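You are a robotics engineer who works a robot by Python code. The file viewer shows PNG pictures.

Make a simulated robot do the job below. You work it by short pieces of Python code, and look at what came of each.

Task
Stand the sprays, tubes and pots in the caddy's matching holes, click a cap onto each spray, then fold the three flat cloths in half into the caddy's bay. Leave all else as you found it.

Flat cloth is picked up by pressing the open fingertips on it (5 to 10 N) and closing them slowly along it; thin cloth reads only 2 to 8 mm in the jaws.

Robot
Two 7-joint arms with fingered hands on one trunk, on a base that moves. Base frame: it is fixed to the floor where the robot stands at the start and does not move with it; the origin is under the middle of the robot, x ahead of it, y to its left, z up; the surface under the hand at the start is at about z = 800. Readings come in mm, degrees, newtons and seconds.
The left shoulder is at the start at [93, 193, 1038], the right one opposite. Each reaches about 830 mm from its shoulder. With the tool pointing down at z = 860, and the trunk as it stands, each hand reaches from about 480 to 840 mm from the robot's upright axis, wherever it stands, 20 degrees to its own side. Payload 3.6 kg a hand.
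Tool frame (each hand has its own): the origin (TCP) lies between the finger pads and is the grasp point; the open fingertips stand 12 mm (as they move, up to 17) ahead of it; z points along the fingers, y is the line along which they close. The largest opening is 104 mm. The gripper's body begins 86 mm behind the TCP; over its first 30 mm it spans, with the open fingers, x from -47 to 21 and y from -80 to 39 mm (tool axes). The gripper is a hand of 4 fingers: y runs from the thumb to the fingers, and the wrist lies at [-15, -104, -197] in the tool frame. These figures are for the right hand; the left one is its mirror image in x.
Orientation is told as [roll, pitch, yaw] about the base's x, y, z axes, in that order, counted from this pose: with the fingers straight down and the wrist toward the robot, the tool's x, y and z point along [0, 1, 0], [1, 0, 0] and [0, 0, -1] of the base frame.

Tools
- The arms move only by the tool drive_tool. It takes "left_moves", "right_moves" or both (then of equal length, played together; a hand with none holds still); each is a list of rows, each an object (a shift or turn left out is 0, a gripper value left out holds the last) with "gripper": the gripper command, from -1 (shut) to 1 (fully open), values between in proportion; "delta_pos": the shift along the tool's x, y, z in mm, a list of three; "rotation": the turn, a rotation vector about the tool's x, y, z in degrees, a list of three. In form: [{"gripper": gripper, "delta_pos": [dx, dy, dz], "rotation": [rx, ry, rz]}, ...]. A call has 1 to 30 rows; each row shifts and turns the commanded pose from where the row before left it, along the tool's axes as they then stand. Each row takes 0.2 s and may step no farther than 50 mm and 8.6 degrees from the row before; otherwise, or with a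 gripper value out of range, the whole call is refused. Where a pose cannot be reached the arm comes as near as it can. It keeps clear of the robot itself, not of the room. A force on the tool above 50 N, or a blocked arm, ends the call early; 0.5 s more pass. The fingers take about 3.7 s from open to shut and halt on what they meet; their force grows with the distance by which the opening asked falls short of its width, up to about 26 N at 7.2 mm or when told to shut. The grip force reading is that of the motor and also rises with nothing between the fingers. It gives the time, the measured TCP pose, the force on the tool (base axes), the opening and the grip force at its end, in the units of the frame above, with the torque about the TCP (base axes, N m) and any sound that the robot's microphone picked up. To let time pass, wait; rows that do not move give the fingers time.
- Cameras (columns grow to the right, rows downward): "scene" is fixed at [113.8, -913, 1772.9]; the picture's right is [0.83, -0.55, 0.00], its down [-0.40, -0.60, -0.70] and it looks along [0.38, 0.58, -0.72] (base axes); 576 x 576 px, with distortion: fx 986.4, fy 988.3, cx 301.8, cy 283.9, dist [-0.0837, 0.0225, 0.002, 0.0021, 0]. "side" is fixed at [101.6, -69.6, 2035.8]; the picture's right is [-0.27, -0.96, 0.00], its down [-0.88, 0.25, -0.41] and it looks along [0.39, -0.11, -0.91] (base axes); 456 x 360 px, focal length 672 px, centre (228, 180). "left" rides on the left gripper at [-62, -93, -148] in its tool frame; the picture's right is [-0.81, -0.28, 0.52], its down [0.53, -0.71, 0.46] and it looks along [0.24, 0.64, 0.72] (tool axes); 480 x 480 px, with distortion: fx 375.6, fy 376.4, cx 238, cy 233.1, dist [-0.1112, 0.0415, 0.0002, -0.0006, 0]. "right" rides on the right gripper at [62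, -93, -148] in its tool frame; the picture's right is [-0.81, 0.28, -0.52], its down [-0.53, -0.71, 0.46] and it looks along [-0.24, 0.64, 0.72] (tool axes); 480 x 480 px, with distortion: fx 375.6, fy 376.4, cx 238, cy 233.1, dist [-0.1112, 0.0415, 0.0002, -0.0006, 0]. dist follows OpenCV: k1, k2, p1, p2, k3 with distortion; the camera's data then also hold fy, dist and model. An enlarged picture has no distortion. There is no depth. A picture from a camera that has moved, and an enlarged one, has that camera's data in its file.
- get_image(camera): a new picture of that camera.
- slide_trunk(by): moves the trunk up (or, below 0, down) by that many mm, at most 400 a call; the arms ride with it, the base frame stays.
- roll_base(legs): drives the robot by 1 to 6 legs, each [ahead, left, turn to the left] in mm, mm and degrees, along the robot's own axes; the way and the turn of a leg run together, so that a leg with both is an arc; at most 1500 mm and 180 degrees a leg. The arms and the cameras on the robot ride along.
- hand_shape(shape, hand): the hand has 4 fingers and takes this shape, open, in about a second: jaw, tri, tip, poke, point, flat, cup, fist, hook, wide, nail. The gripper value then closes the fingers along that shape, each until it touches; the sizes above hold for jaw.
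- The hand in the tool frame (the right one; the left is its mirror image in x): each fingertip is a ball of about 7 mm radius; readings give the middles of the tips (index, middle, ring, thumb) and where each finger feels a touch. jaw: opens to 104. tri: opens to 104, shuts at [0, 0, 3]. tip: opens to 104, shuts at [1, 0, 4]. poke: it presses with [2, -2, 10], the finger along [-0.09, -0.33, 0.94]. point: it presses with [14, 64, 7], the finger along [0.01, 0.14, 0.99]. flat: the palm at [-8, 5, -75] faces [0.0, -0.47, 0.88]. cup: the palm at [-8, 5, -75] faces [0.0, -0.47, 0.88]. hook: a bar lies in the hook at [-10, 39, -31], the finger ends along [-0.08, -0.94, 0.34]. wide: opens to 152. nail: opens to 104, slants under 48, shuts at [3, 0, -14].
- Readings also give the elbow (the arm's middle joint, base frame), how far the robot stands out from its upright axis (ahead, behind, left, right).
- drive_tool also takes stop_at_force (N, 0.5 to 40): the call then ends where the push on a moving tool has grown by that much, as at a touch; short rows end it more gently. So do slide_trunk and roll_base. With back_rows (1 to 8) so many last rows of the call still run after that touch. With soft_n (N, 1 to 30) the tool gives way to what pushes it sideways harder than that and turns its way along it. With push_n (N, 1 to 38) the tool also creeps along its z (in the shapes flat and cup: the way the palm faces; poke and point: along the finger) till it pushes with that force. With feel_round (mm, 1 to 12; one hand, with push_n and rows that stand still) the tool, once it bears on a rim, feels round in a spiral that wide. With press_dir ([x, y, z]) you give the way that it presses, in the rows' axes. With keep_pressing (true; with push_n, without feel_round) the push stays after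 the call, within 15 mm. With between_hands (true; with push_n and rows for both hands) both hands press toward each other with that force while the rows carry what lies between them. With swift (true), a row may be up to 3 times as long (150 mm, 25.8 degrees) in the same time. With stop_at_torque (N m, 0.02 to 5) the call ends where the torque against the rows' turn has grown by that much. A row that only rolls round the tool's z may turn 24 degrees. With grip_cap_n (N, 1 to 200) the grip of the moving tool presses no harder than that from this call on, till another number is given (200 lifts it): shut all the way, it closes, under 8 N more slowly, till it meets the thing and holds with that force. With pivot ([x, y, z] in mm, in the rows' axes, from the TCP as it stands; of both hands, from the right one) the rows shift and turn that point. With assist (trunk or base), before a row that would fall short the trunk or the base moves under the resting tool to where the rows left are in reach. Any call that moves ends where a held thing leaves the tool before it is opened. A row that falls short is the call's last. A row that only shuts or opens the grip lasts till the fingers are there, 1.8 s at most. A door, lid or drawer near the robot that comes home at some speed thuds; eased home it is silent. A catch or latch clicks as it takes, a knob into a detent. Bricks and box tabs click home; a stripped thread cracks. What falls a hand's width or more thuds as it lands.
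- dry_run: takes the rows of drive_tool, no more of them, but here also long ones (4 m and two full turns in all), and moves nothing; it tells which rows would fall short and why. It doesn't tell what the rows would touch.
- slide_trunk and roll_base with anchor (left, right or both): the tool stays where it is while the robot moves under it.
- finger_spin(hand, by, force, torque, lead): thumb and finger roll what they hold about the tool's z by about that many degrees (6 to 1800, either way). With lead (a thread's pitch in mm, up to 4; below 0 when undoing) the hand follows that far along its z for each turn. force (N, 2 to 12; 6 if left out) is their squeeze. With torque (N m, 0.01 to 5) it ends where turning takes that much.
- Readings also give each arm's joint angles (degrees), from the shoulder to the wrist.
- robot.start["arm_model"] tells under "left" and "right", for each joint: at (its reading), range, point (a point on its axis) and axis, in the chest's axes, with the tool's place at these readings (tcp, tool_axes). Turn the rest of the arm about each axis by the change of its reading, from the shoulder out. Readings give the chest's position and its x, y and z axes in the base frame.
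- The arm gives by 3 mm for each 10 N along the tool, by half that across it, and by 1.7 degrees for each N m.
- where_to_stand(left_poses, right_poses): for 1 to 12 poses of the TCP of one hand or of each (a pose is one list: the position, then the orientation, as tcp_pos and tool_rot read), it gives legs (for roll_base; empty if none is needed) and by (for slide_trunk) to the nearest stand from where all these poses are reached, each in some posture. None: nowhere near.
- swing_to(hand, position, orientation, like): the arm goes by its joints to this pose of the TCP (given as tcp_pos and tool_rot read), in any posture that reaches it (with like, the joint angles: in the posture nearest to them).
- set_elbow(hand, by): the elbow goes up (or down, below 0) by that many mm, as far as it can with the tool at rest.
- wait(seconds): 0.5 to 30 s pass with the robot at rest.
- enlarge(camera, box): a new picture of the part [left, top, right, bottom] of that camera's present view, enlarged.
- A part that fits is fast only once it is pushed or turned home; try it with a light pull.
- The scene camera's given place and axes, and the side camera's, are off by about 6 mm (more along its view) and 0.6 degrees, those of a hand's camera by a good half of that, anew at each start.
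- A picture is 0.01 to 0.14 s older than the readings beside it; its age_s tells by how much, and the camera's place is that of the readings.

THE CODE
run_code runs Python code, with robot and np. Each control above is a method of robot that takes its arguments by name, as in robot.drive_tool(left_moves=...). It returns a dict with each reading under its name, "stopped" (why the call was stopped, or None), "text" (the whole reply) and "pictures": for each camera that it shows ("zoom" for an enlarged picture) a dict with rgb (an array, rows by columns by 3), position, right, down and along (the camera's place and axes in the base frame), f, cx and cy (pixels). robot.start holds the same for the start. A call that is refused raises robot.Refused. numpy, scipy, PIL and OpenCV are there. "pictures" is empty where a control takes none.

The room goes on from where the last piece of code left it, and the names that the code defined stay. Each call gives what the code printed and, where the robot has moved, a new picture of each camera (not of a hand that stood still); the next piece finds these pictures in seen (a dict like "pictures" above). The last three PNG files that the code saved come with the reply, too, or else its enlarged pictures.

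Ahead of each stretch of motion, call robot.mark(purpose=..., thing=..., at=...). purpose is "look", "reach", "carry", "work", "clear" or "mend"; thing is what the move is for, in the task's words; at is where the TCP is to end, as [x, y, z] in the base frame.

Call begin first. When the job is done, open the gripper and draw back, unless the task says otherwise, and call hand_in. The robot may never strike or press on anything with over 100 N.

Request:
begin()

```text
The code runs in /workdir/runs/start0.
time_s: 0.0
left_tcp_pos: [478.0, 35.5, 991.0]
left_tool_rot: [0.0, 0.1, 0.0]
left_ft_force: [0.0, 0.0, 0.0]
left_torque: [0.0, 0.0, 0.0]
left_gripper_width: 103.6
left_gripper_force: 0.0
left_shape: jaw
left_fingertips: [[-6.2, 58.3, 3.8], [10.6, 59.2, 4.4], [27.4, 60.1, -0.5], [0.2, -58.9, 1.5]]
left_joint angles: [145.3, 32.2, -80.5, 120.5, 77.2, -97.4, 86.2]
left_elbow: [355.0, 334.0, 1136.0]
right_tcp_pos: [415.2, -361.4, 1021.7]
right_tool_rot: [0.0, 0.0, 0.0]
right_ft_force: [0.0, 0.0, 0.0]
right_torque: [0.0, 0.0, 0.0]
right_gripper_width: 103.6
right_gripper_force: 0.1
right_shape: jaw
right_fingertips: [[5.6, 58.3, 3.1], [-10.8, 59.0, 3.9], [-28.1, 58.7, 0.4], [-0.2, -59.0, 2.2]]
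right_joint angles: [32.5, 88.6, 43.7, 123.1, 90.9, -93.3, 32.2]
right_elbow: [115.0, -505.0, 1049.0]
trunk travel left (down, up): [-266.0, 270.0]
robot x, y, heading: [0.0, 2.5, -0.2]
stands out: [550.0, 290.0, 400.0, 570.0]
chest position: [76.5, -0.0, 1050.0]
chest axes: [[0.8097, 0.0, -0.5869], [0.0, 1.0, 0.0], [0.5869, 0.0, 0.8097]]
at 0 s; pictures: scene, right, left, side
```

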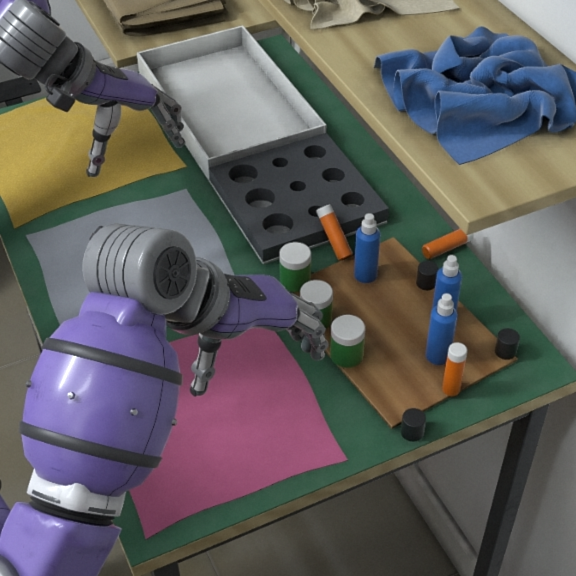

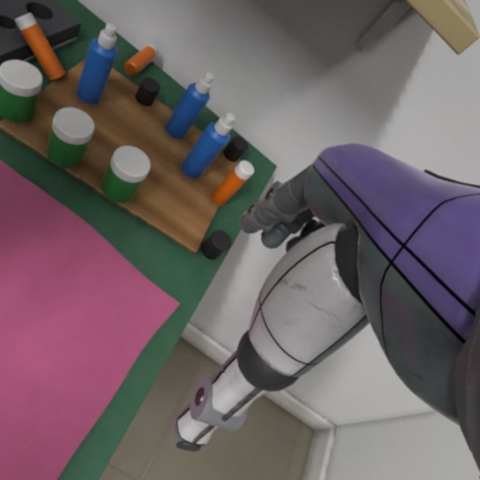

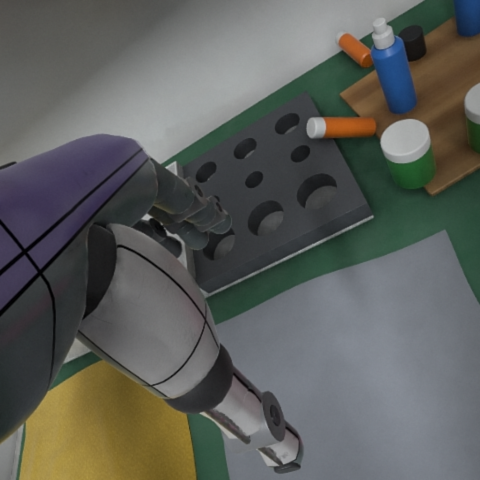

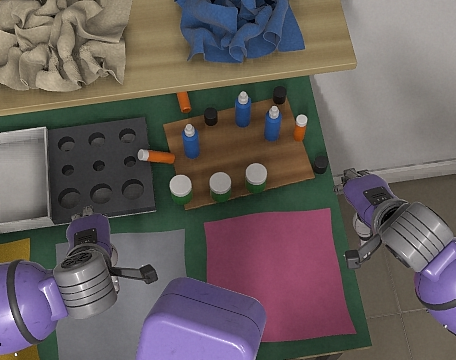

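```python
import numpy as np, cv2, json
from PIL import Image
print(robot.start.keys())
for k,v in robot.start['pictures'].items():
    print(k,{kk:(vv if kk!='rgb' else vv.shape) for kk,vv in v.items()})
print(json.dumps(robot.start['arm_model'],default=str))
r=robot.enlarge(camera='scene',box=[190,120,410,340])
print({kk:(vv if kk!='rgb' else vv.shape) for kk,vv in r['pictures']['zoom'].items()})
r=robot.enlarge(camera='scene',box=[320,190,560,450])
r=robot.enlarge(camera='side',box=[130,70,340,230])
```

```text
dict_keys(['stopped', 'text', 'time_s', 'left_tcp_pos', 'left_tool_rot', 'left_ft_force', 'left_torque', 'left_gripper_width', 'left_gripper_force', 'left_shape', 'left_fingertips', 'left_joint angles', 'left_elbow', 'right_tcp_pos', 'right_tool_rot', 'right_ft_force', 'right_torque', 'right_gripper_width', 'right_gripper_force', 'right_shape', 'right_fingertips', 'right_joint angles', 'right_elbow', 'trunk travel left (down, up)', 'robot x, y, heading', 'stands out', 'chest position', 'chest axes', 'pictures', 'arm_model'])
scene {'position': array([ 113.8, -913. , 1772.9]), 'right': array([ 0.834 , -0.5518,  0.    ]), 'down': array([-0.3959, -0.5985, -0.6965]), 'along': array([ 0.3843,  0.5809, -0.7176]), 'f': 986.4, 'cx': 301.8, 'cy': 283.9, 'fy': 988.3, 'dist': array([-0.0837,  0.0225,  0.002 ,  0.0021,  0.    ]), 'model': 'radial', 'age_s': 0.111, 'rgb': (576, 576, 3)}
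right {'position': array([ 322.8, -298.8, 1169.5]), 'right': array([ 0.2739, -0.8105,  0.5178]), 'down': array([-0.7133, -0.5323, -0.456 ]), 'along': array([ 0.6452, -0.2445, -0.7239]), 'f': 375.6, 'cx': 238.0, 'cy': 233.1, 'fy': 376.4, 'dist': array([-0.1112,  0.0415,  0.0002, -0.0006,  0.    ]), 'model': 'radial', 'age_s': 0.038, 'rgb': (480, 480, 3)}
left {'position': array([ 385.9,  -26.4, 1138.4]), 'right': array([-0.277 , -0.8099, -0.5171]), 'down': array([-0.7127,  0.5341, -0.4547]), 'along': array([ 0.6445,  0.2426, -0.7251]), 'f': 375.6, 'cx': 238.0, 'cy': 233.1, 'fy': 376.4, 'dist': array([-0.1112,  0.0415,  0.0002, -0.0006,  0.    ]), 'model': 'radial', 'age_s': 0.042, 'rgb': (480, 480, 3)}
side {'position': array([ 101.6,  -69.6, 2035.8]), 'right': array([-0.2704, -0.9628,  0.    ]), 'down': array([-0.8802,  0.2472, -0.4052]), 'along': array([ 0.3901, -0.1095, -0.9142]), 'f': 671.8, 'cx': 228.0, 'cy': 180.0, 'age_s': 0.053, 'rgb': (360, 456, 3)}
{"left": {"at": [145.35, 32.18, -80.51, 120.49, 77.22, -97.36, 86.2], "range": [[-66.0, 170.0], [-23.0, 147.0], [-147.0, 147.0], [2.0, 144.0], [-164.0, 164.0], [-115.0, 115.0], [-172.0, 172.0]], "point": [[20.0, 124.6, 0.0], [20.0, 192.6, 0.0], [65.0, 242.5, 65.2], [174.9, 334.4, 232.5], [179.9, 244.3, 267.0], [159.6, 50.5, 286.6], [212.1, 50.5, 270.4]], "axis": [[0.0, -1.0, 0.0], [-0.8226, 0.0, 0.5686], [-0.4812, -0.5326, -0.6962], [0.8613, -0.1395, -0.4886], [0.1035, 0.9896, -0.1], [-0.2946, -0.0655, -0.9534], [-0.9554, 0.0003, 0.2952]], "slides": [false, false, false, false, false, false, false], "tcp": [359.7, 35.5, 187.8], "tool_axes": [[0.0005, 1.0, 0.0006], [0.8108, -0.0007, 0.5854], [0.5854, 0.0002, -0.8108]]}, "right": {"at": [32.5, 88.59, 43.74, 123.14, 90.89, -93.34, 32.22], "range": [[-66.0, 170.0], [-23.0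, 147.0], [-147.0, 147.0], [2.0, 144.0], [-164.0, 164.0], [-115.0, 115.0], [-172.0, 172.0]], "point": [[20.0, -124.6, 0.0], [20.0, -192.6, 0.0], [21.2, -286.2, -2.0], [31.1, -505.0, 21.8], [52.9, -480.6, 112.8], [90.5, -376.4, 274.3], [143.1, -376.4, 258.1]], "axis": [[0.0, -1.0, 0.0], [-0.8434, 0.0, -0.5373], [0.0133, -0.9997, -0.0208], [-0.9712, -0.0178, 0.2378], [0.1921, 0.5322, 0.8245], [0.1564, -0.846, 0.5097], [0.956, 0.0, -0.2934]], "slides": [false, false, false, false, false, false, false], "tcp": [290.9, -361.4, 175.9], "tool_axes": [[0.0, 1.0, 0.0], [0.8096, 0.0, 0.5869], [0.5869, 0.0, -0.8096]]}}
{'position': array([ 113.8, -913. , 1772.9]), 'right': array([ 0.834 , -0.5518,  0.    ]), 'down': array([-0.3959, -0.5985, -0.6965]), 'along': array([ 0.3843,  0.5809, -0.7176]), 'f': 2572.6, 'cx': 292.9, 'cy': 429.3, 'age_s': 0.111, 'rgb': (576, 576, 3)}
at 0 s; pictures: 002_zoom.png, 003_zoom.png, 004_zoom.png
```

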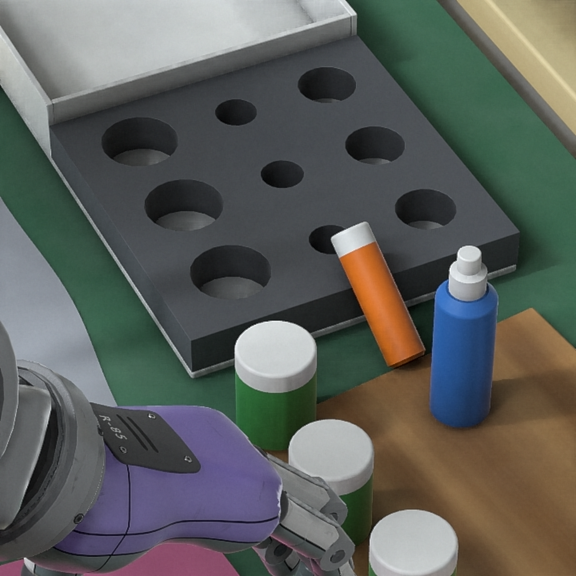

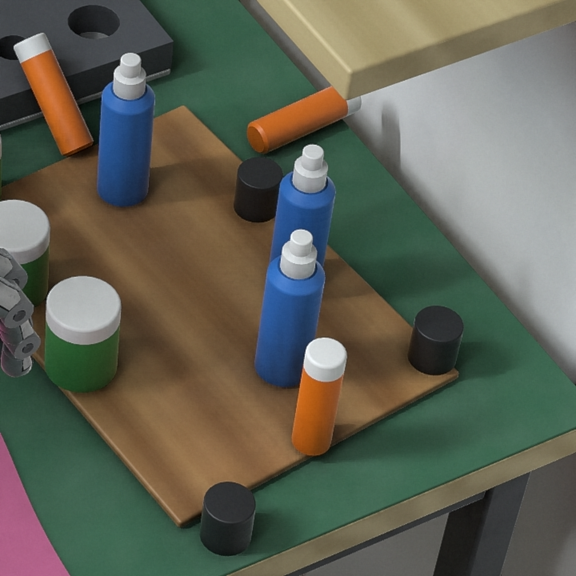

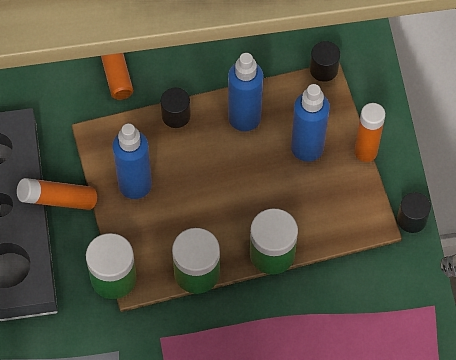

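```python
import numpy as np, cv2, os
from PIL import Image, ImageDraw
from scipy.spatial.transform import Rotation as Rot
from scipy.optimize import least_squares
np.set_printoptions(precision=1,suppress=True,linewidth=150)
def camR(c):
    R=np.array([c['right'],c['down'],c['along']],float)
    U,S,Vt=np.linalg.svd(R); return U@Vt
def camK(c): return np.array([[c['f'],0,c['cx']],[0,c.get('fy',c['f']),c['cy']],[0,0,1.]])
def ray(c,uv):
    d=c.get('dist',None)
    if d is not None:
        p=cv2.undistortPointsIter(np.array([[uv]],float),camK(c),np.array(d,float),None,None,(3,50,1e-9))[0,0]
    else: p=[(uv[0]-c['cx'])/c['f'],(uv[1]-c['cy'])/c.get('fy',c['f'])]
    v=camR(c).T@np.array([p[0],p[1],1.]); return np.array(c['position'],float),v/np.linalg.norm(v)
def onz(c,uv,z):
    o,v=ray(c,uv); return o+v*(z-o[2])/v[2]
def proj(c,P):
    P=np.atleast_2d(np.array(P,float)); q=(P-np.array(c['position']))@camR(c).T
    x=q[:,0]/q[:,2]; y=q[:,1]/q[:,2]
    d=c.get('dist',None)
    if d is not None:
        r2=x*x+y*y; k=1+d[0]*r2+d[1]*r2*r2+d[4]*r2**3
        x,y=x*k+2*d[2]*x*y+d[3]*(r2+2*x*x), y*k+d[2]*(r2+2*y*y)+2*d[3]*x*y
    return np.stack([c['f']*x+c['cx'],c.get('fy',c['f'])*y+c['cy']],1)
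def tri(*obs):
    A=np.zeros((3,3));b=np.zeros(3);rs=[]
    for c,uv in obs:
        o,v=ray(c,uv);M=np.eye(3)-np.outer(v,v);A+=M;b+=M@o;rs.append((o,v))
    P=np.linalg.solve(A,b)
    return P,np.array([np.linalg.norm(np.cross(P-o,v)) for o,v in rs])
def zoom(cam,box):
    return robot.enlarge(camera=cam,box=box)['pictures']['zoom']
def save(c,name,scale=1):
    im=Image.fromarray(c['rgb'] if isinstance(c,dict) else c)
    if scale!=1: im=im.resize((int(im.width*scale),int(im.height*scale)),Image.BICUBIC)
    im.save(name)
S0=robot.start['pictures']
Z={}
Z['sc_caddy']=zoom('scene',[200,125,395,320])
Z['sd_caddy']=zoom('side',[40,105,180,225])
Z['l_caddy']=zoom('left',[170,70,400,300])
print(os.getcwd(),os.listdir('.'))
```

```text
/workdir/runs/start0 ['now.json', '.link', '.new', '.mark', '.shown', 'printed.txt', 'pics']
at 0 s; pictures: 005_zoom.png, 006_zoom.png, 007_zoom.png
```

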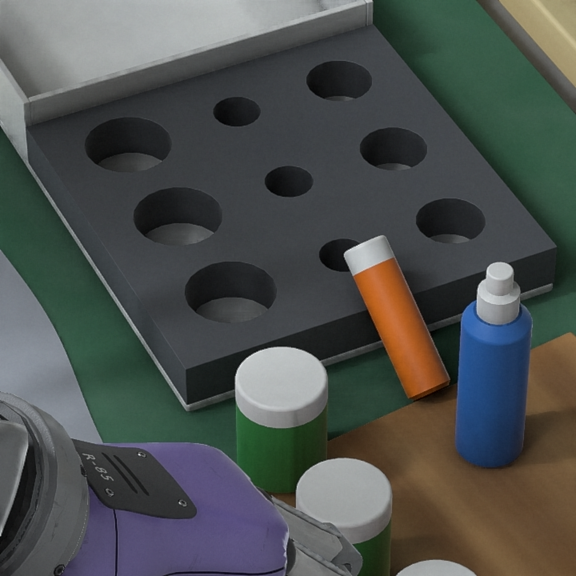

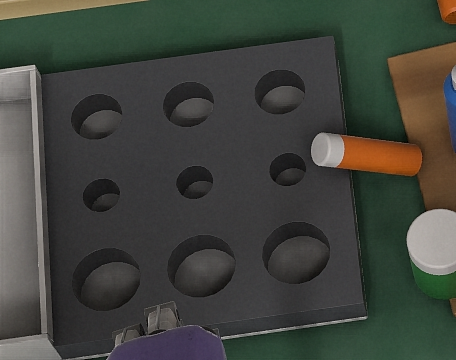

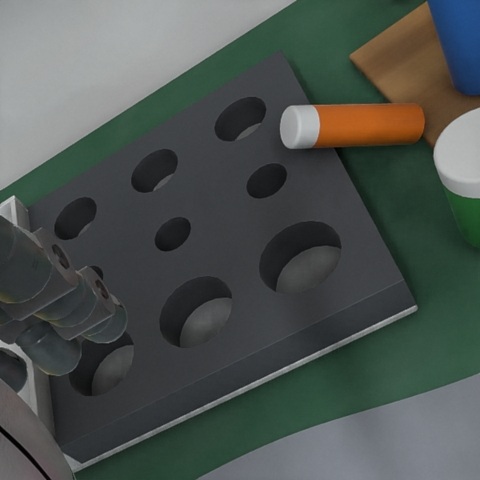

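```python
sc,sd,lc=Z['sc_caddy'],Z['sd_caddy'],Z['l_caddy']
# holes: rows far(spray), mid(tube), near(pot); cols left(+y)..right(-y)
H_sc={'s0':(339,81),'s1':(393.5,148.5),'s2':(450.5,220.5),'t0':(237,111),'t1':(289,181),'p0':(128.5,144),'p1':(178,215.5),'p2':(230.5,291.5)}
H_sd={'s0':(96.5,116.5),'s1':(188.5,104),'s2':(280,91.5),'t0':(101.5,195),'t1':(194.5,182),'t2':(287.5,169.5),'p0':(106.5,279),'p1':(201.5,265.5),'p2':(296,252.5)}
H_l={'s0':(75.5,217.5),'s1':(154.5,171),'s2':(240.5,118.5),'t1':(172.5,234),'t2':(266.5,181),'p1':(196,312),'p2':(300.5,257.5)}
for k in H_sd:
    obs=[(c,H[k]) for c,H in ((sc,H_sc),(sd,H_sd),(lc,H_l)) if k in H]
    print(k,*tri(*obs), [tri(obs[i],obs[j])[0] for i in range(len(obs)) for j in range(i)])
Z['r_items']=zoom('right',[0,0,280,280])
Z['l_items']=zoom('left',[290,0,480,200])
Z['sc_items']=zoom('scene',[270,195,530,455])
```

```text
s0 [790.5  82.8 823.5] [5.1 6.6 6.7] [array([788.9,  78. , 824.8]), array([803.4,  92.4, 814.3]), array([773.6,  80.2, 840.2])]
s1 [783.5  21.2 822.4] [4.5 6.5 5.6] [array([780.9,  16.4, 825.5]), array([793.6,  27.9, 815.7]), array([769.7,  20.4, 835.5])]
s2 [775.7 -41.2 822.5] [3.8 5.8 4.3] [array([772.8, -45.1, 825.9]), array([782.8, -37.2, 818.5]), array([765.4, -40.7, 831.9])]
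t0 [729.8  84.9 826.3] [4.8 4.8] [array([729.8,  84.9, 826.3])]
t1 [724.7  29.  822.3] [4.7 6.4 5.6] [array([722.1,  23.9, 826.2]), array([734.5,  36.3, 814.7]), array([710.6,  27.6, 837.4])]
t2 [707.3 -33.1 831.3] [4.1 4.1] [array([707.3, -33.1, 831.3])]
p0 [669.1  92.4 827. ] [4.8 4.8] [array([669.1,  92.4, 827. ])]
p1 [663.4  36.7 822.2] [5.2 6.2 5.6] [array([661.2,  31.2, 827.4]), array([672.5,  44.9, 813.3]), array([650. ,  34.7, 838.2])]
p2 [655.7 -25.6 821.6] [4.7 5.4 4. ] [array([653.3, -30. , 827.2]), array([661.4, -21.2, 817. ]), array([648.7, -25.7, 828.1])]
at 0 s; pictures: 008_zoom.png, 009_zoom.png, 010_zoom.png
```

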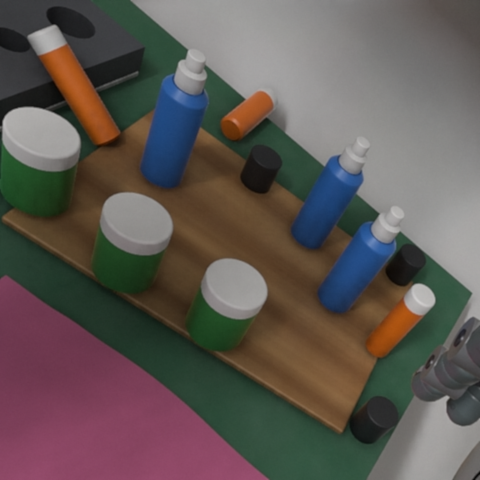

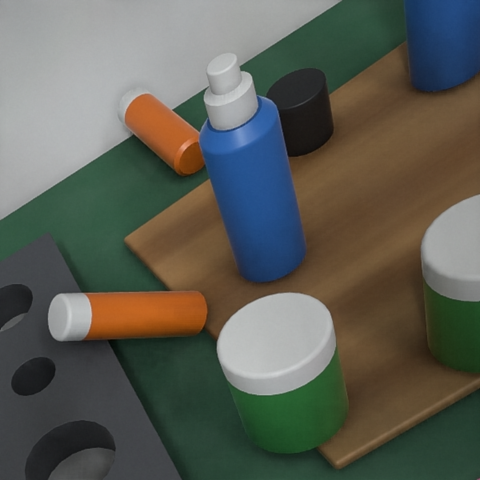

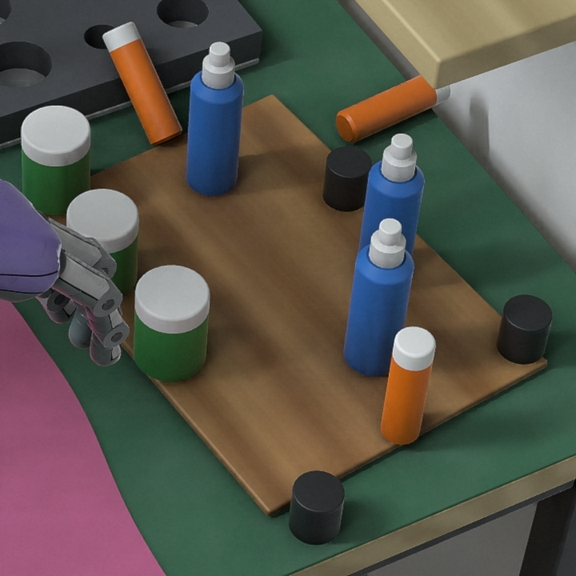

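```python
Z['sd_items']=zoom('side',[155,75,345,225])
Z['sd_cloth']=zoom('side',[0,0,456,360])
Z['sc_full']=zoom('scene',[0,0,576,576])
save(Z['sd_items'],'a.png',2); save(Z['sd_cloth'],'b.png',2); save(Z['sc_full'],'c.png',2)
```

```text
at 0 s; pictures: a.png, b.png, c.png
```

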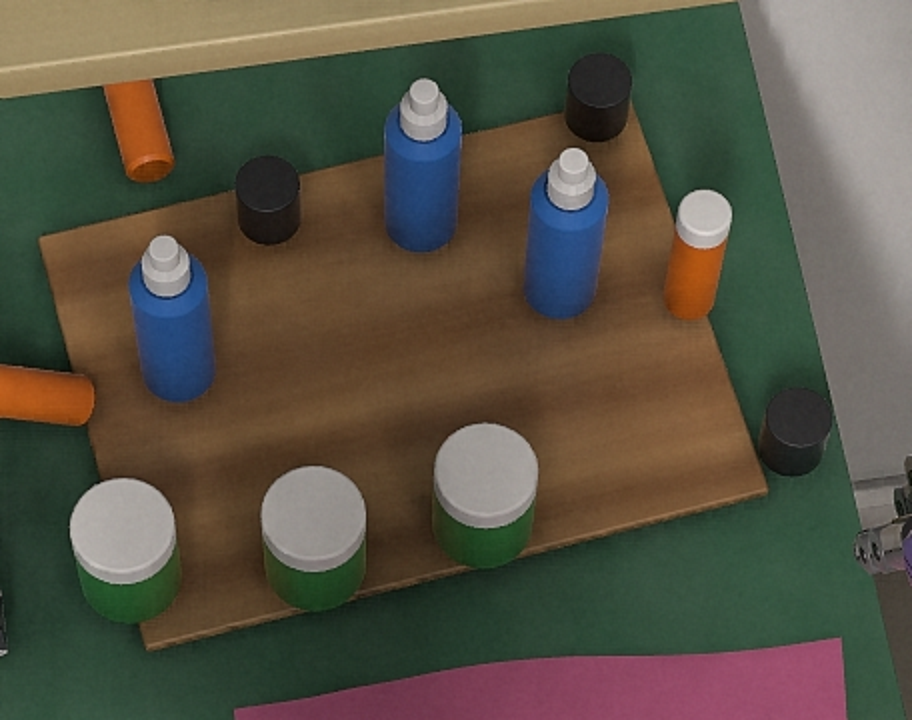

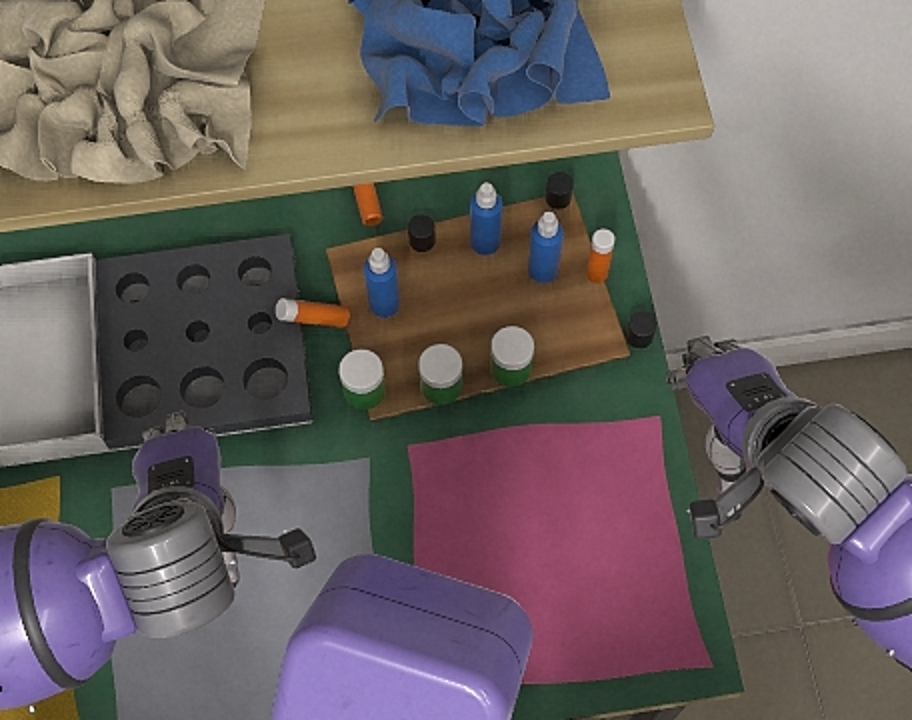

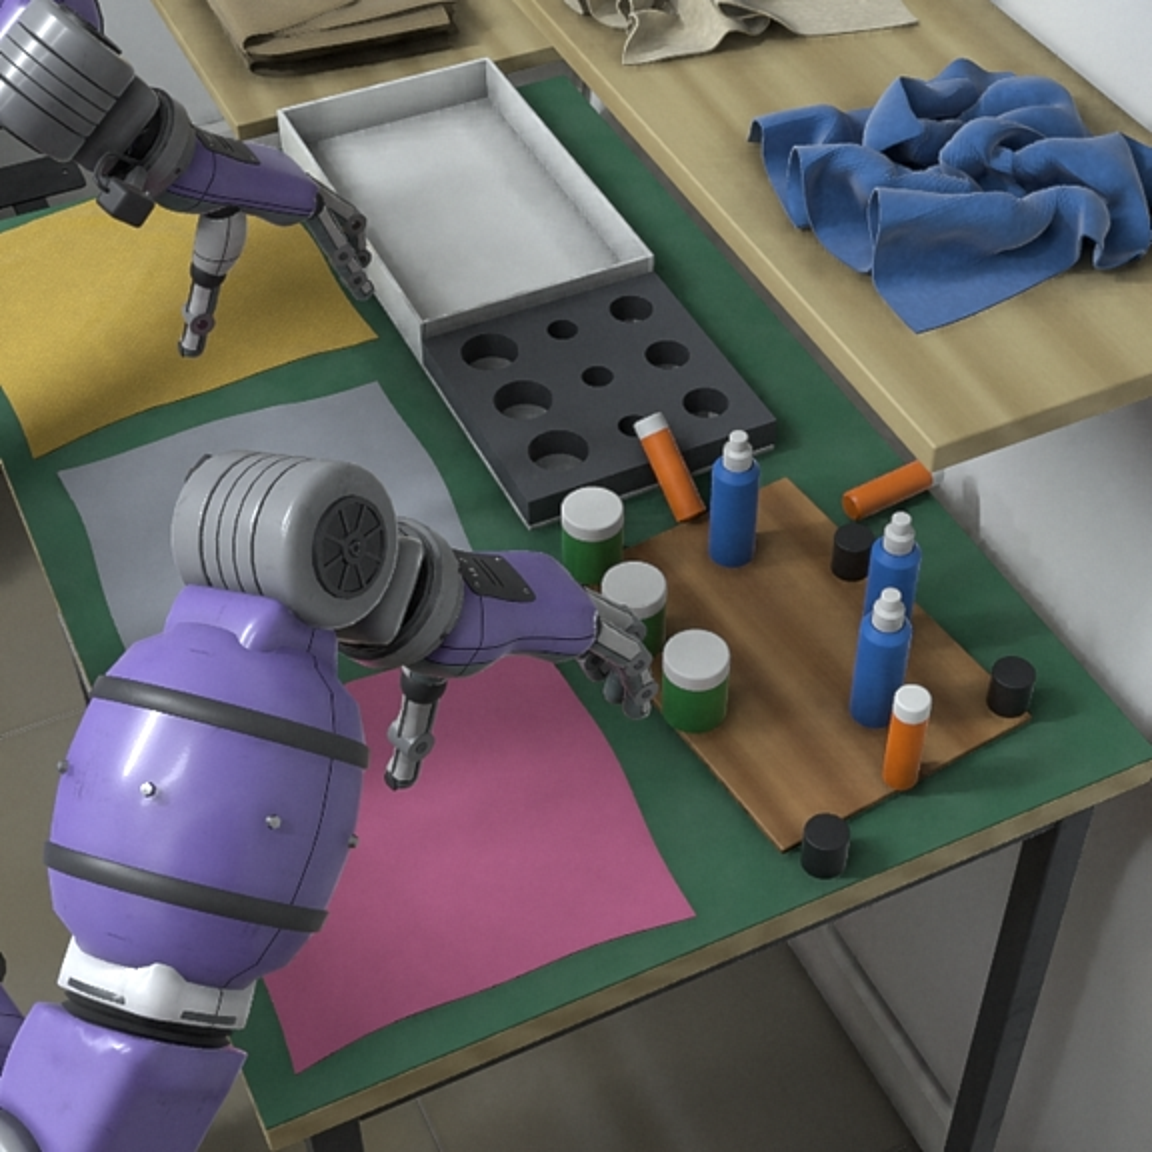

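```python
def H(p): return (p[0]/2,p[1]/2)
OBS=[] # (camname, camdict, point name, uv, sigma_px)
def add(camname,c,d,s=1.0,half=False):
    for k,uv in d.items(): OBS.append((camname,c,k,H(uv) if half else uv,s))
add('scene',sc,H_sc); add('side',sd,H_sd); add('left',lc,H_l)
add('scene',Z['sc_items'],{'SA':(219.5,49),'SB':(402,141),'SC':(390,226.5),'PA':(56,129),'PB':(102,213.5),'PC':(172.5,292),'CA':(348.5,163),'CB':(526,313.5),'CC':(318,490),'TA':(414.5,341.5),'bd_fl':(274,95),'bd_nr':(270,513),'bd_fr':(548,364)},1.0)
add('side',Z['sd_items'],{'SA':(163,249),'SB':(424,92),'SC':(573.5,161.5),'PA':(123,525),'PB':(314,513),'PC':(486,470),'CA':(267.5,184),'CB':(600,81),'CC':(799,418),'TA':(704.5,213),'bd_fl':(39,238),'bd_nr':(766,490),'bd_nl':(147,647),'pk_fl':(234,710),'pk_fr':(841,638)},0.8,True)
add('right',Z['r_items'],{'SA':(197,56),'SB':(362.5,143.5),'SC':(396,212),'PA':(41,133),'PB':(136.5,219),'PC':(235,284),'CA':(264,157.5),'CB':(411,255),'CC':(380,410),'TA':(421,295),'bd_nl':(2,218),'bd_nr':(342,431),'pk_fl':(7,276)},1.2)
add('left',Z['l_items'],{'SA':(222,65),'PA':(276,333),'CA':(296,88),'bd_fl':(124,239),'bd_nl':(338,465)},1.5)
add('right',S0['right'],{'pk_fr':(180,303),'tb_fr':(276,166)},1.0)
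add('scene',Z['sc_full'],{'pk_fr':(695,914),'pk_nr':(296,1073),'gr_fl':(377,381),'gr_nl':(58,472),'ye_fr':(378,337),'ye_nr':(34,457),'tb_nr':(273,1131),'sh_r':(932,447),'bay_fr':(653,256),'bay_nr':(421,324),'bay_fl':(488,59),'bay_nl':(279,109),'cd_fr':(776,421),'cd_nr':(528,502),'blue':(918,332)},0.8,True)
add('side',Z['sd_cloth'],{'pk_nr':(712,667),'gr_fl':(111,487),'gr_fr':(369,458),'ye_fr':(61,477),'tb_nr':(744,691),'sh_r':(713,125),'bay_fr':(94,254),'bay_nr':(103,436),'blue':(609,98)},0.8,True)
add('side',sd,{'cd_fr':(334,36),'cd_nr':(362,303)},1.0)
add('left',lc,{'cd_fr':(281,51),'cd_nr':(405,281)},1.5)
add('left',S0['left'],{'gr_fr':(445,230),'ye_fr':(118,356)},1.5)
OBS=[o for o in OBS if not(o[0]=='left' and o[2]=='ye_fr')]
def corr(c,p):
    # p: 3 shift, 3 rot (deg) in camera axes
    R=camR(c); R2=Rot.from_rotvec(np.radians(p[3:])).as_matrix()@R
    d=dict(c); d['position']=np.array(c['position'])+R.T@p[:3]; d['right'],d['down'],d['along']=R2; return d
CN=['scene','side','left','right']
PRI={'scene':[4,4,7,.4,.4,.4],'side':[4,4,7,.4,.4,.4],'left':[2,2,3.5,.25,.25,.25],'right':[2,2,3.5,.25,.25,.25]}
def BA(OBS,zpri={}):
    names=sorted({o[2] for o in OBS}); 
    names=[n for n in names if sum(o[2]==n for o in OBS)>=2 or n in zpri]
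    O=[o for o in OBS if o[2] in names]
    P0=[]
    for n in names:
        ob=[(o[1],o[3]) for o in O if o[2]==n]
        P0.append(tri(*ob)[0] if len(ob)>1 else onz(ob[0][0],ob[0][1],zpri[n][0]))
    def f(x):
        cp={n:x[6*i:6*i+6] for i,n in enumerate(CN)}; P=x[24:].reshape(-1,3); r=[]
        cache={}
        for cn,c,n,uv,s in O:
            if id(c) not in cache: cache[id(c)]=corr(c,cp[cn])
            r+=list((proj(cache[id(c)],P[names.index(n)])[0]-uv)/s)
        for n in CN: r+=list(cp[n]/PRI[n])
        for n,(z,s) in zpri.items(): r.append((P[names.index(n)][2]-z)/s)
        return np.array(r)
    s=least_squares(f,np.r_[np.zeros(24),np.ravel(P0)],loss='soft_l1',f_scale=2)
    cp={n:s.x[6*i:6*i+6] for i,n in enumerate(CN)}; P=dict(zip(names,s.x[24:].reshape(-1,3)))
    r=f(s.x)[:2*len(O)].reshape(-1,2)
    return cp,P,[(o[0],o[2],rr) for o,rr in zip(O,r)]
CP,PT,res=BA(OBS)
with np.printoptions(precision=2):
    for k in CP: print(k,CP[k])
for k in PT: print(k,PT[k])
print([r for r in res if np.abs(r[2]).max()>1.5])
```

```text
scene [-0.36  1.06  1.45 -0.1   0.47  0.37]
side [ 0.41  0.03 -1.52  0.09  0.31 -0.06]
left [ 0.64 -0.64  6.53  0.06 -0.22  0.03]
right [-0.09 -0.16 -8.86 -0.05 -0.09 -0.07]
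CA [ 767.3 -212.6  833.3]
CB [ 777.6 -364.2  832.8]
CC [ 603.8 -396.1  828. ]
PA [ 618.2 -114.   860.6]
PB [ 602.6 -188.2  860.3]
PC [ 602.7 -259.7  859.3]
SA [ 706.4 -156.1  913.4]
SB [ 747.4 -275.3  913.2]
SC [ 700.  -323.6  913.5]
TA [ 679.8 -375.   880.8]
bay_fr [820.7 114.  845.5]
bay_nr [624.7 137.7 846.5]
bd_fl [ 786.4 -113.8  802.5]
bd_nl [ 587.9 -112.1  803.3]
bd_nr [ 586.4 -379.9  802. ]
blue [ 666.2 -348.4 1148.5]
cd_fr [799.2 -81.2 827.1]
cd_nr [601.9 -55.9 828. ]
gr_fl [588.6 147.  801. ]
gr_fr [ 551.5 -100.4  798.9]
p0 [662.8 100.1 829.3]
p1 [655.3  39.1 829.1]
p2 [647.7 -22.3 828.7]
pk_fl [ 553.4 -140.1  799.6]
pk_fr [ 515.  -388.1  801.7]
pk_nr [ 269.1 -352.8  799.7]
s0 [781.5  85.3 829.1]
s1 [774.3  24.4 828.5]
s2 [766.6 -37.1 828.7]
sh_r [ 618.3 -418.5 1147.3]
t0 [723.2  92.6 829.2]
t1 [715.9  31.7 828.9]
t2 [708.  -29.5 829.1]
tb_nr [ 242.9 -374.7  794.4]
ye_fr [612.7 191.7 802.7]
[]
at 0 s; pictures: none, as the robot has not moved
```

```python
def C(name,c): return corr(c,CP[name])
scf=C('scene',Z['sc_full']); sdf=C('side',Z['sd_cloth'])
print('shelf edge side',[onz(sdf,H(p),1147) for p in [(713,125),(350,172),(0,218)]])
print('shelf edge scene',[onz(scf,H(p),1147) for p in [(932,447),(722,225),(510,0),(1152,372),(1152,150),(995,0)]])
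print('shelf low edge', tri((scf,H((932,470))),(sdf,H((712,138)))))
print('table',[onz(scf,H(p),800) for p in [(273,1131),(1152,760),(950,525),(570,72),(0,455),(0,228),(95,198)]])
print('table side',[onz(sdf,H(p),800) for p in [(744,691),(618,152)]])
print('bay',[onz(scf,H(p),846) for p in [(488,59),(279,109),(421,324),(653,256)]])
print('cloth',[onz(scf,H(p),801) for p in [(378,337),(34,457),(58,472),(377,381)]])
Z['sc_tl']=zoom('scene',[0,0,320,240])
Z['sc_lying']=zoom('scene',[400,200,496,296])
Z['r_lying']=zoom('right',[100,20,180,100])
```

```text
shelf edge side [array([ 619.7, -418.9, 1147. ]), array([ 655.5, -134.8, 1147. ]), array([ 688.5,  131.4, 1147. ])]
shelf edge scene [array([ 618.2, -418.3, 1147. ]), array([ 637.5, -217.6, 1147. ]), array([ 663.7,   49.4, 1147. ]), array([ 745.5, -434.8, 1147. ]), array([ 883.6, -291.8, 1147. ]), array([ 918.7, -116.4, 1147. ])]
shelf low edge (array([ 617.9, -420. , 1132.7]), array([1., 1.]))
table [array([ 242.4, -377.8,  800. ]), array([ 826. , -449.5,  800. ]), array([ 856.3, -214.6,  800. ]), array([949. , 441.7, 800. ]), array([314.3, 225.4, 800. ]), array([416.4, 496.6, 800. ]), array([500.4, 493.7, 800. ])]
table side [array([ 241.6, -373.3,  800. ]), array([ 817.3, -444.6,  800. ])]
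bay [array([859.5, 435.8, 846. ]), array([666.9, 464.3, 846. ]), array([625.6, 138.5, 846. ]), array([820.7, 113.6, 846. ])]
cloth [array([614.1, 193.8, 801. ]), array([334.3, 208.4, 801. ]), array([343.1, 183.3, 801. ]), array([588.1, 146.9, 801. ])]
at 0 s; pictures: 014_zoom.png, 015_zoom.png, 016_zoom.png
```

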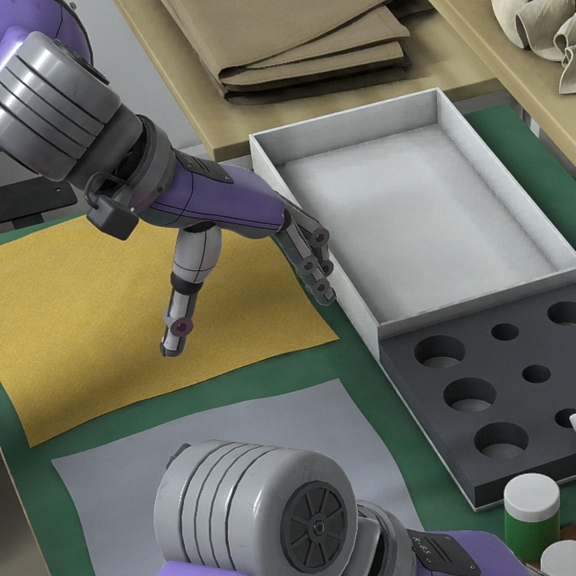

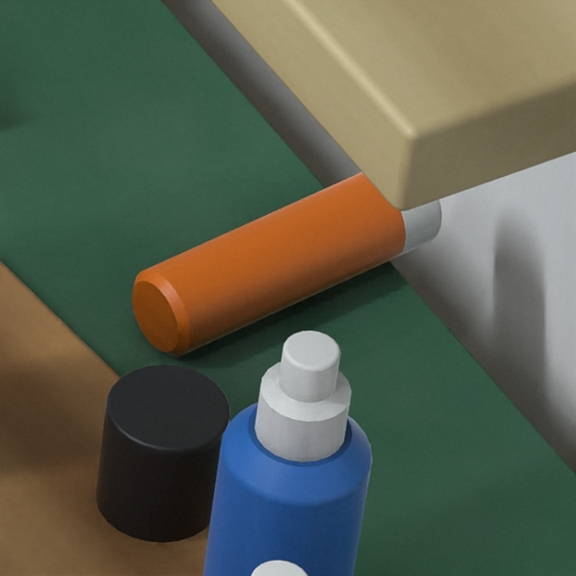

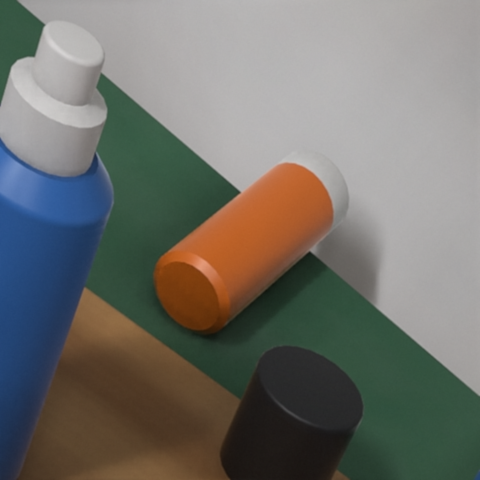

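```python
AM=robot.start['arm_model']
R0=np.array([[0,1,0],[1,0,0],[0,0,-1.]]).T
def rpy2R(r): return Rot.from_euler('xyz',r,degrees=True).as_matrix()@R0
def R2rpy(R): return Rot.from_matrix(R@R0.T).as_euler('xyz',degrees=True)
ST=dict(robot.start)
def fk(hand,q,st=None):
    st=st or ST; m=AM[hand]; T=np.eye(4); pts=[];axs=[]
    for i in range(7):
        p=np.array(m['point'][i]);a=np.array(m['axis'][i]);a=a/np.linalg.norm(a)
        pts.append(T[:3,:3]@p+T[:3,3]);axs.append(T[:3,:3]@a)
        Ri=Rot.from_rotvec(a*np.radians(q[i]-m['at'][i])).as_matrix();Ti=np.eye(4);Ti[:3,:3]=Ri;Ti[:3,3]=p-Ri@p;T=T@Ti
    tcp=T[:3,:3]@np.array(m['tcp'])+T[:3,3];R=T[:3,:3]@np.array(m['tool_axes']).T
    Cx=np.array(st['chest axes']).T;c=np.array(st['chest position'])
    return Cx@tcp+c,Cx@R,np.array(pts)@Cx.T+c,np.array(axs)@Cx.T
for h in('left','right'):
    p,R,pts,axs=fk(h,ST[h+'_joint angles']);print(h,p,R2rpy(R));print(pts)
Z['sc_lh']=zoom('scene',[0,0,200,200])
Z['sc_rh']=zoom('scene',[70,190,350,470])
Z['sd_rh']=zoom('side',[320,160,456,280])
```

```text
left [478.   35.7 990.7] [ 0.   0.1 -0. ]
[[  92.7  124.6 1038.3]
 [  92.7  192.6 1038.3]
 [ 167.4  242.5 1064.6]
 [ 354.6  334.5 1135.4]
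 [ 378.9  244.4 1160.4]
 [ 374.    50.6 1188.2]
 [ 407.    50.6 1144.2]]
right [ 415.4 -361.4 1021.6] [0. 0. 0.]
[[  92.7 -124.6 1038.3]
 [  92.7 -192.6 1038.3]
 [  92.5 -286.2 1036. ]
 [ 114.5 -505.  1049.4]
 [ 185.6 -480.7 1110.3]
 [ 311.  -376.5 1218.9]
 [ 344.  -376.5 1174.9]]
at 0 s; pictures: 017_zoom.png, 018_zoom.png, 019_zoom.png
```

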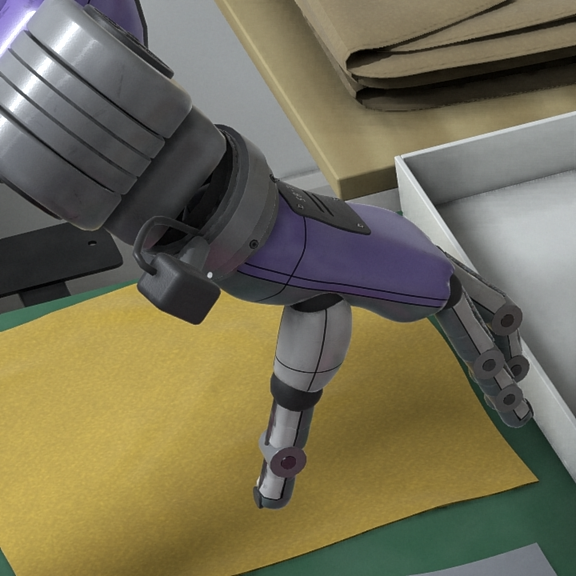

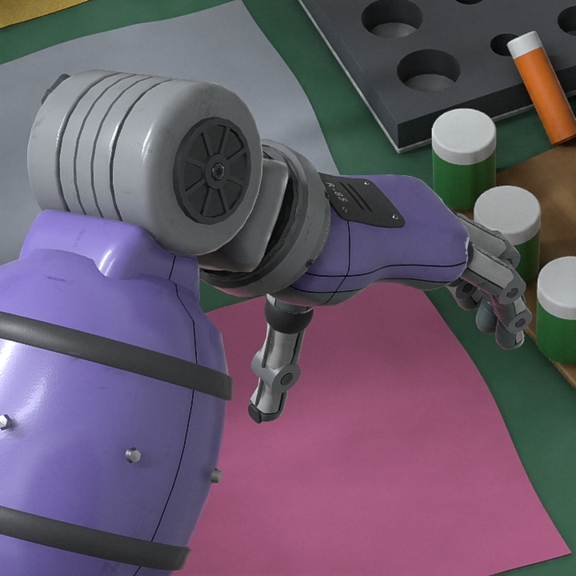

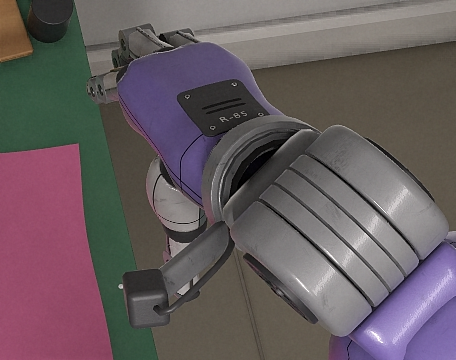

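```python
from scipy.ndimage import map_coordinates, gaussian_filter
def look(cam): 
    r=robot.get_image(camera=cam); return r['pictures'][cam]
CUR={k:v for k,v in S0.items()}
def zoom_at(cam,P,size,minpx=None):
    c=C(cam,CUR[cam]); uv=proj(c,P)[0]; h,w=c['rgb'].shape[:2]
    d=(np.array(P)-c['position'])@c['along']
    if d<30 or not(0<uv[0]<w and 0<uv[1]<h): return None
    s=max(size*c['f']/d,minpx or h/6); sx=s*w/h
    s=min(s,h);sx=min(sx,w)
    l=np.clip(uv[0]-sx/2,0,w-sx);t=np.clip(uv[1]-s/2,0,h-s)
    return zoom(cam,[int(l),int(t),int(l+sx),int(t+s)])
def circ(P,r,n=(0,0,1),N=72):
    n=np.array(n,float);n/=np.linalg.norm(n);a=np.cross(n,[0.3,0.9,0.1]);a/=np.linalg.norm(a);b=np.cross(n,a)
    t=np.linspace(0,2*np.pi,N,endpoint=False);return np.array(P)+r*(np.outer(np.cos(t),a)+np.outer(np.sin(t),b))
def sm(c,s=1.0):
    if 'sm' not in c: c['sm']=gaussian_filter(np.log(c['rgb'].astype(np.float32)+12),(s,s,0))
    return c['sm']
def edges(img,pts,nrm,w):
    t=np.arange(-w,w+.01,.5); X=pts[:,None,:]+t[None,:,None]*nrm[:,None,:]
    V=np.stack([map_coordinates(img[...,k],[X[...,1]-.5,X[...,0]-.5],order=1,mode='nearest') for k in range(img.shape[2])],-1)
    G=np.linalg.norm(V[:,4:]-V[:,:-4],axis=2); tt=t[2:-2]
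    i=np.argmax(G*np.exp(-(tt/w)**2*.4),1); i=np.clip(i,1,len(tt)-2);k=np.arange(len(pts))
    a,b,c=G[k,i-1],G[k,i],G[k,i+1]; o=np.clip(.5*(a-c)/np.minimum(a-2*b+c,-1e-6),-1,1)
    h,wd=img.shape[:2]; ins=(pts[:,0]>3)&(pts[:,0]<wd-3)&(pts[:,1]>3)&(pts[:,1]<h-3)
    return pts+nrm*(tt[i]+.5*o)[:,None],b*ins
def fit_circle(cam,z,P,r,w=(12,6,4),n=(0,0,1),fixr=False):
    img=sm(z); c=C(cam,z); P=np.array(P,float); x=np.array([0,0,r],float)
    R=camR(c)
    def model(x): return proj(c,circ(P+x[0]*R[0]+x[1]*R[1],x[2],n))
    for ww in w:
        p=model(x); tg=np.roll(p,-1,0)-np.roll(p,1,0); nr=np.c_[tg[:,1],-tg[:,0]];nr/=np.linalg.norm(nr,axis=1)[:,None]
        e,g=edges(img,p,nr,ww); ok=g>0.03
        if ok.sum()<12: return None
        s=least_squares(lambda x:np.r_[((model(x)-e)*nr).sum(1)[ok],(x[2]-r)*(100 if fixr else 1)],x,loss='cauchy',f_scale=max(.6,ww/8)); x=s.x
    res=((model(x)-e)*nr).sum(1); inl=(np.abs(res)<1.2)&ok
    P2=P+x[0]*R[0]+x[1]*R[1]
    return dict(uv=proj(c,P2)[0],r=x[2],inl=inl.mean(),pts=model(x),P=P2,depth=(P2-c['position'])@R[2])
def draw(z,polys,col=(255,0,0),sc=1):
    im=Image.fromarray(z['rgb'] if isinstance(z,dict) else z)
    if sc!=1: im=im.resize((int(im.width*sc),int(im.height*sc)),Image.BICUBIC)
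    d=ImageDraw.Draw(im)
    for p in polys:
        for q in np.atleast_2d(p)*sc: d.rectangle([q[0]-.9,q[1]-.9,q[0]+.1,q[1]+.1],fill=col)
    return np.array(im)
def montage(ims,name,cols=3,size=400):
    rows=(len(ims)+cols-1)//cols; M=Image.new('RGB',(cols*size,rows*size))
    for i,a in enumerate(ims):
        im=Image.fromarray(a['rgb'] if isinstance(a,dict) else a); k=size/max(im.size); im=im.resize((int(im.width*k),int(im.height*k)),Image.LANCZOS); M.paste(im,((i%cols)*size,(i//cols)*size))
    M.save(name)
HR={'s':17.1,'t':12.3,'p':22.}
FITS=[]
ims=[]
for cam in('scene','side','left'):
    for grp in (['s0','s1','t0','t1'],['s2','t2'],['p0','p1'],['p2']):
        z=zoom_at(cam,np.mean([PT[k] for k in grp],0),125 if len(grp)>1 else 80); pl=[]
        for k in grp:
            if (cam,k) in[('scene','t2'),('left','t0'),('left','p0')]: continue
            f=fit_circle(cam,z,PT[k],HR[k[0]],w=(8,5,4)); 
            print(cam,k,np.round(f['r'],2),round(f['inl'],2),f['P']-PT[k]); pl.append(f['pts']); FITS.append((cam,z,k,f))
        ims.append(draw(z,pl))
montage(ims,'a.png',4,380)
```

```text
scene s0 17.02 0.99 [-0.1 -0.1 -0.1]
scene s1 17.04 0.99 [-0.1 -0.  -0.1]
scene t0 12.05 1.0 [-0.2 -0.1 -0.2]
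scene t1 12.06 1.0 [-0.2 -0.2 -0.3]
scene s2 17.05 0.99 [-0.1 -0.1 -0.1]
scene p0 21.99 0.99 [-0.3 -0.1 -0.2]
scene p1 22.04 0.97 [-0.2 -0.2 -0.3]
scene p2 22.02 0.97 [-0.1 -0.1 -0.1]
side s0 17.09 0.99 [-0.2  0.2 -0.1]
side s1 17.09 1.0 [-0.2 -0.  -0.1]
side t0 12.12 1.0 [-0.2  0.1 -0.1]
side t1 12.14 1.0 [-0.3 -0.2 -0.1]
side s2 17.11 0.97 [-0.2  0.1 -0.1]
side t2 12.15 1.0 [-0.1 -0.3 -0. ]
side p0 22.05 0.94 [-0.2  0.2 -0.1]
side p1 22.06 0.97 [-0.1 -0.  -0.1]
side p2 22.07 1.0 [ 0.  -0.1  0. ]
left s0 16.92 0.96 [0.  0.3 0.1]
left s1 16.96 0.97 [0.1 0.1 0.1]
left t1 12.02 1.0 [0.1 0.1 0.1]
left s2 16.96 0.97 [-0.1  0.4  0. ]
left t2 12.03 1.0 [0.1 0.  0.1]
left p1 21.98 0.9 [0.3 0.3 0.3]
left p2 21.93 0.85 [0.4 0.3 0.5]
at 0 s; pictures: a.png
```

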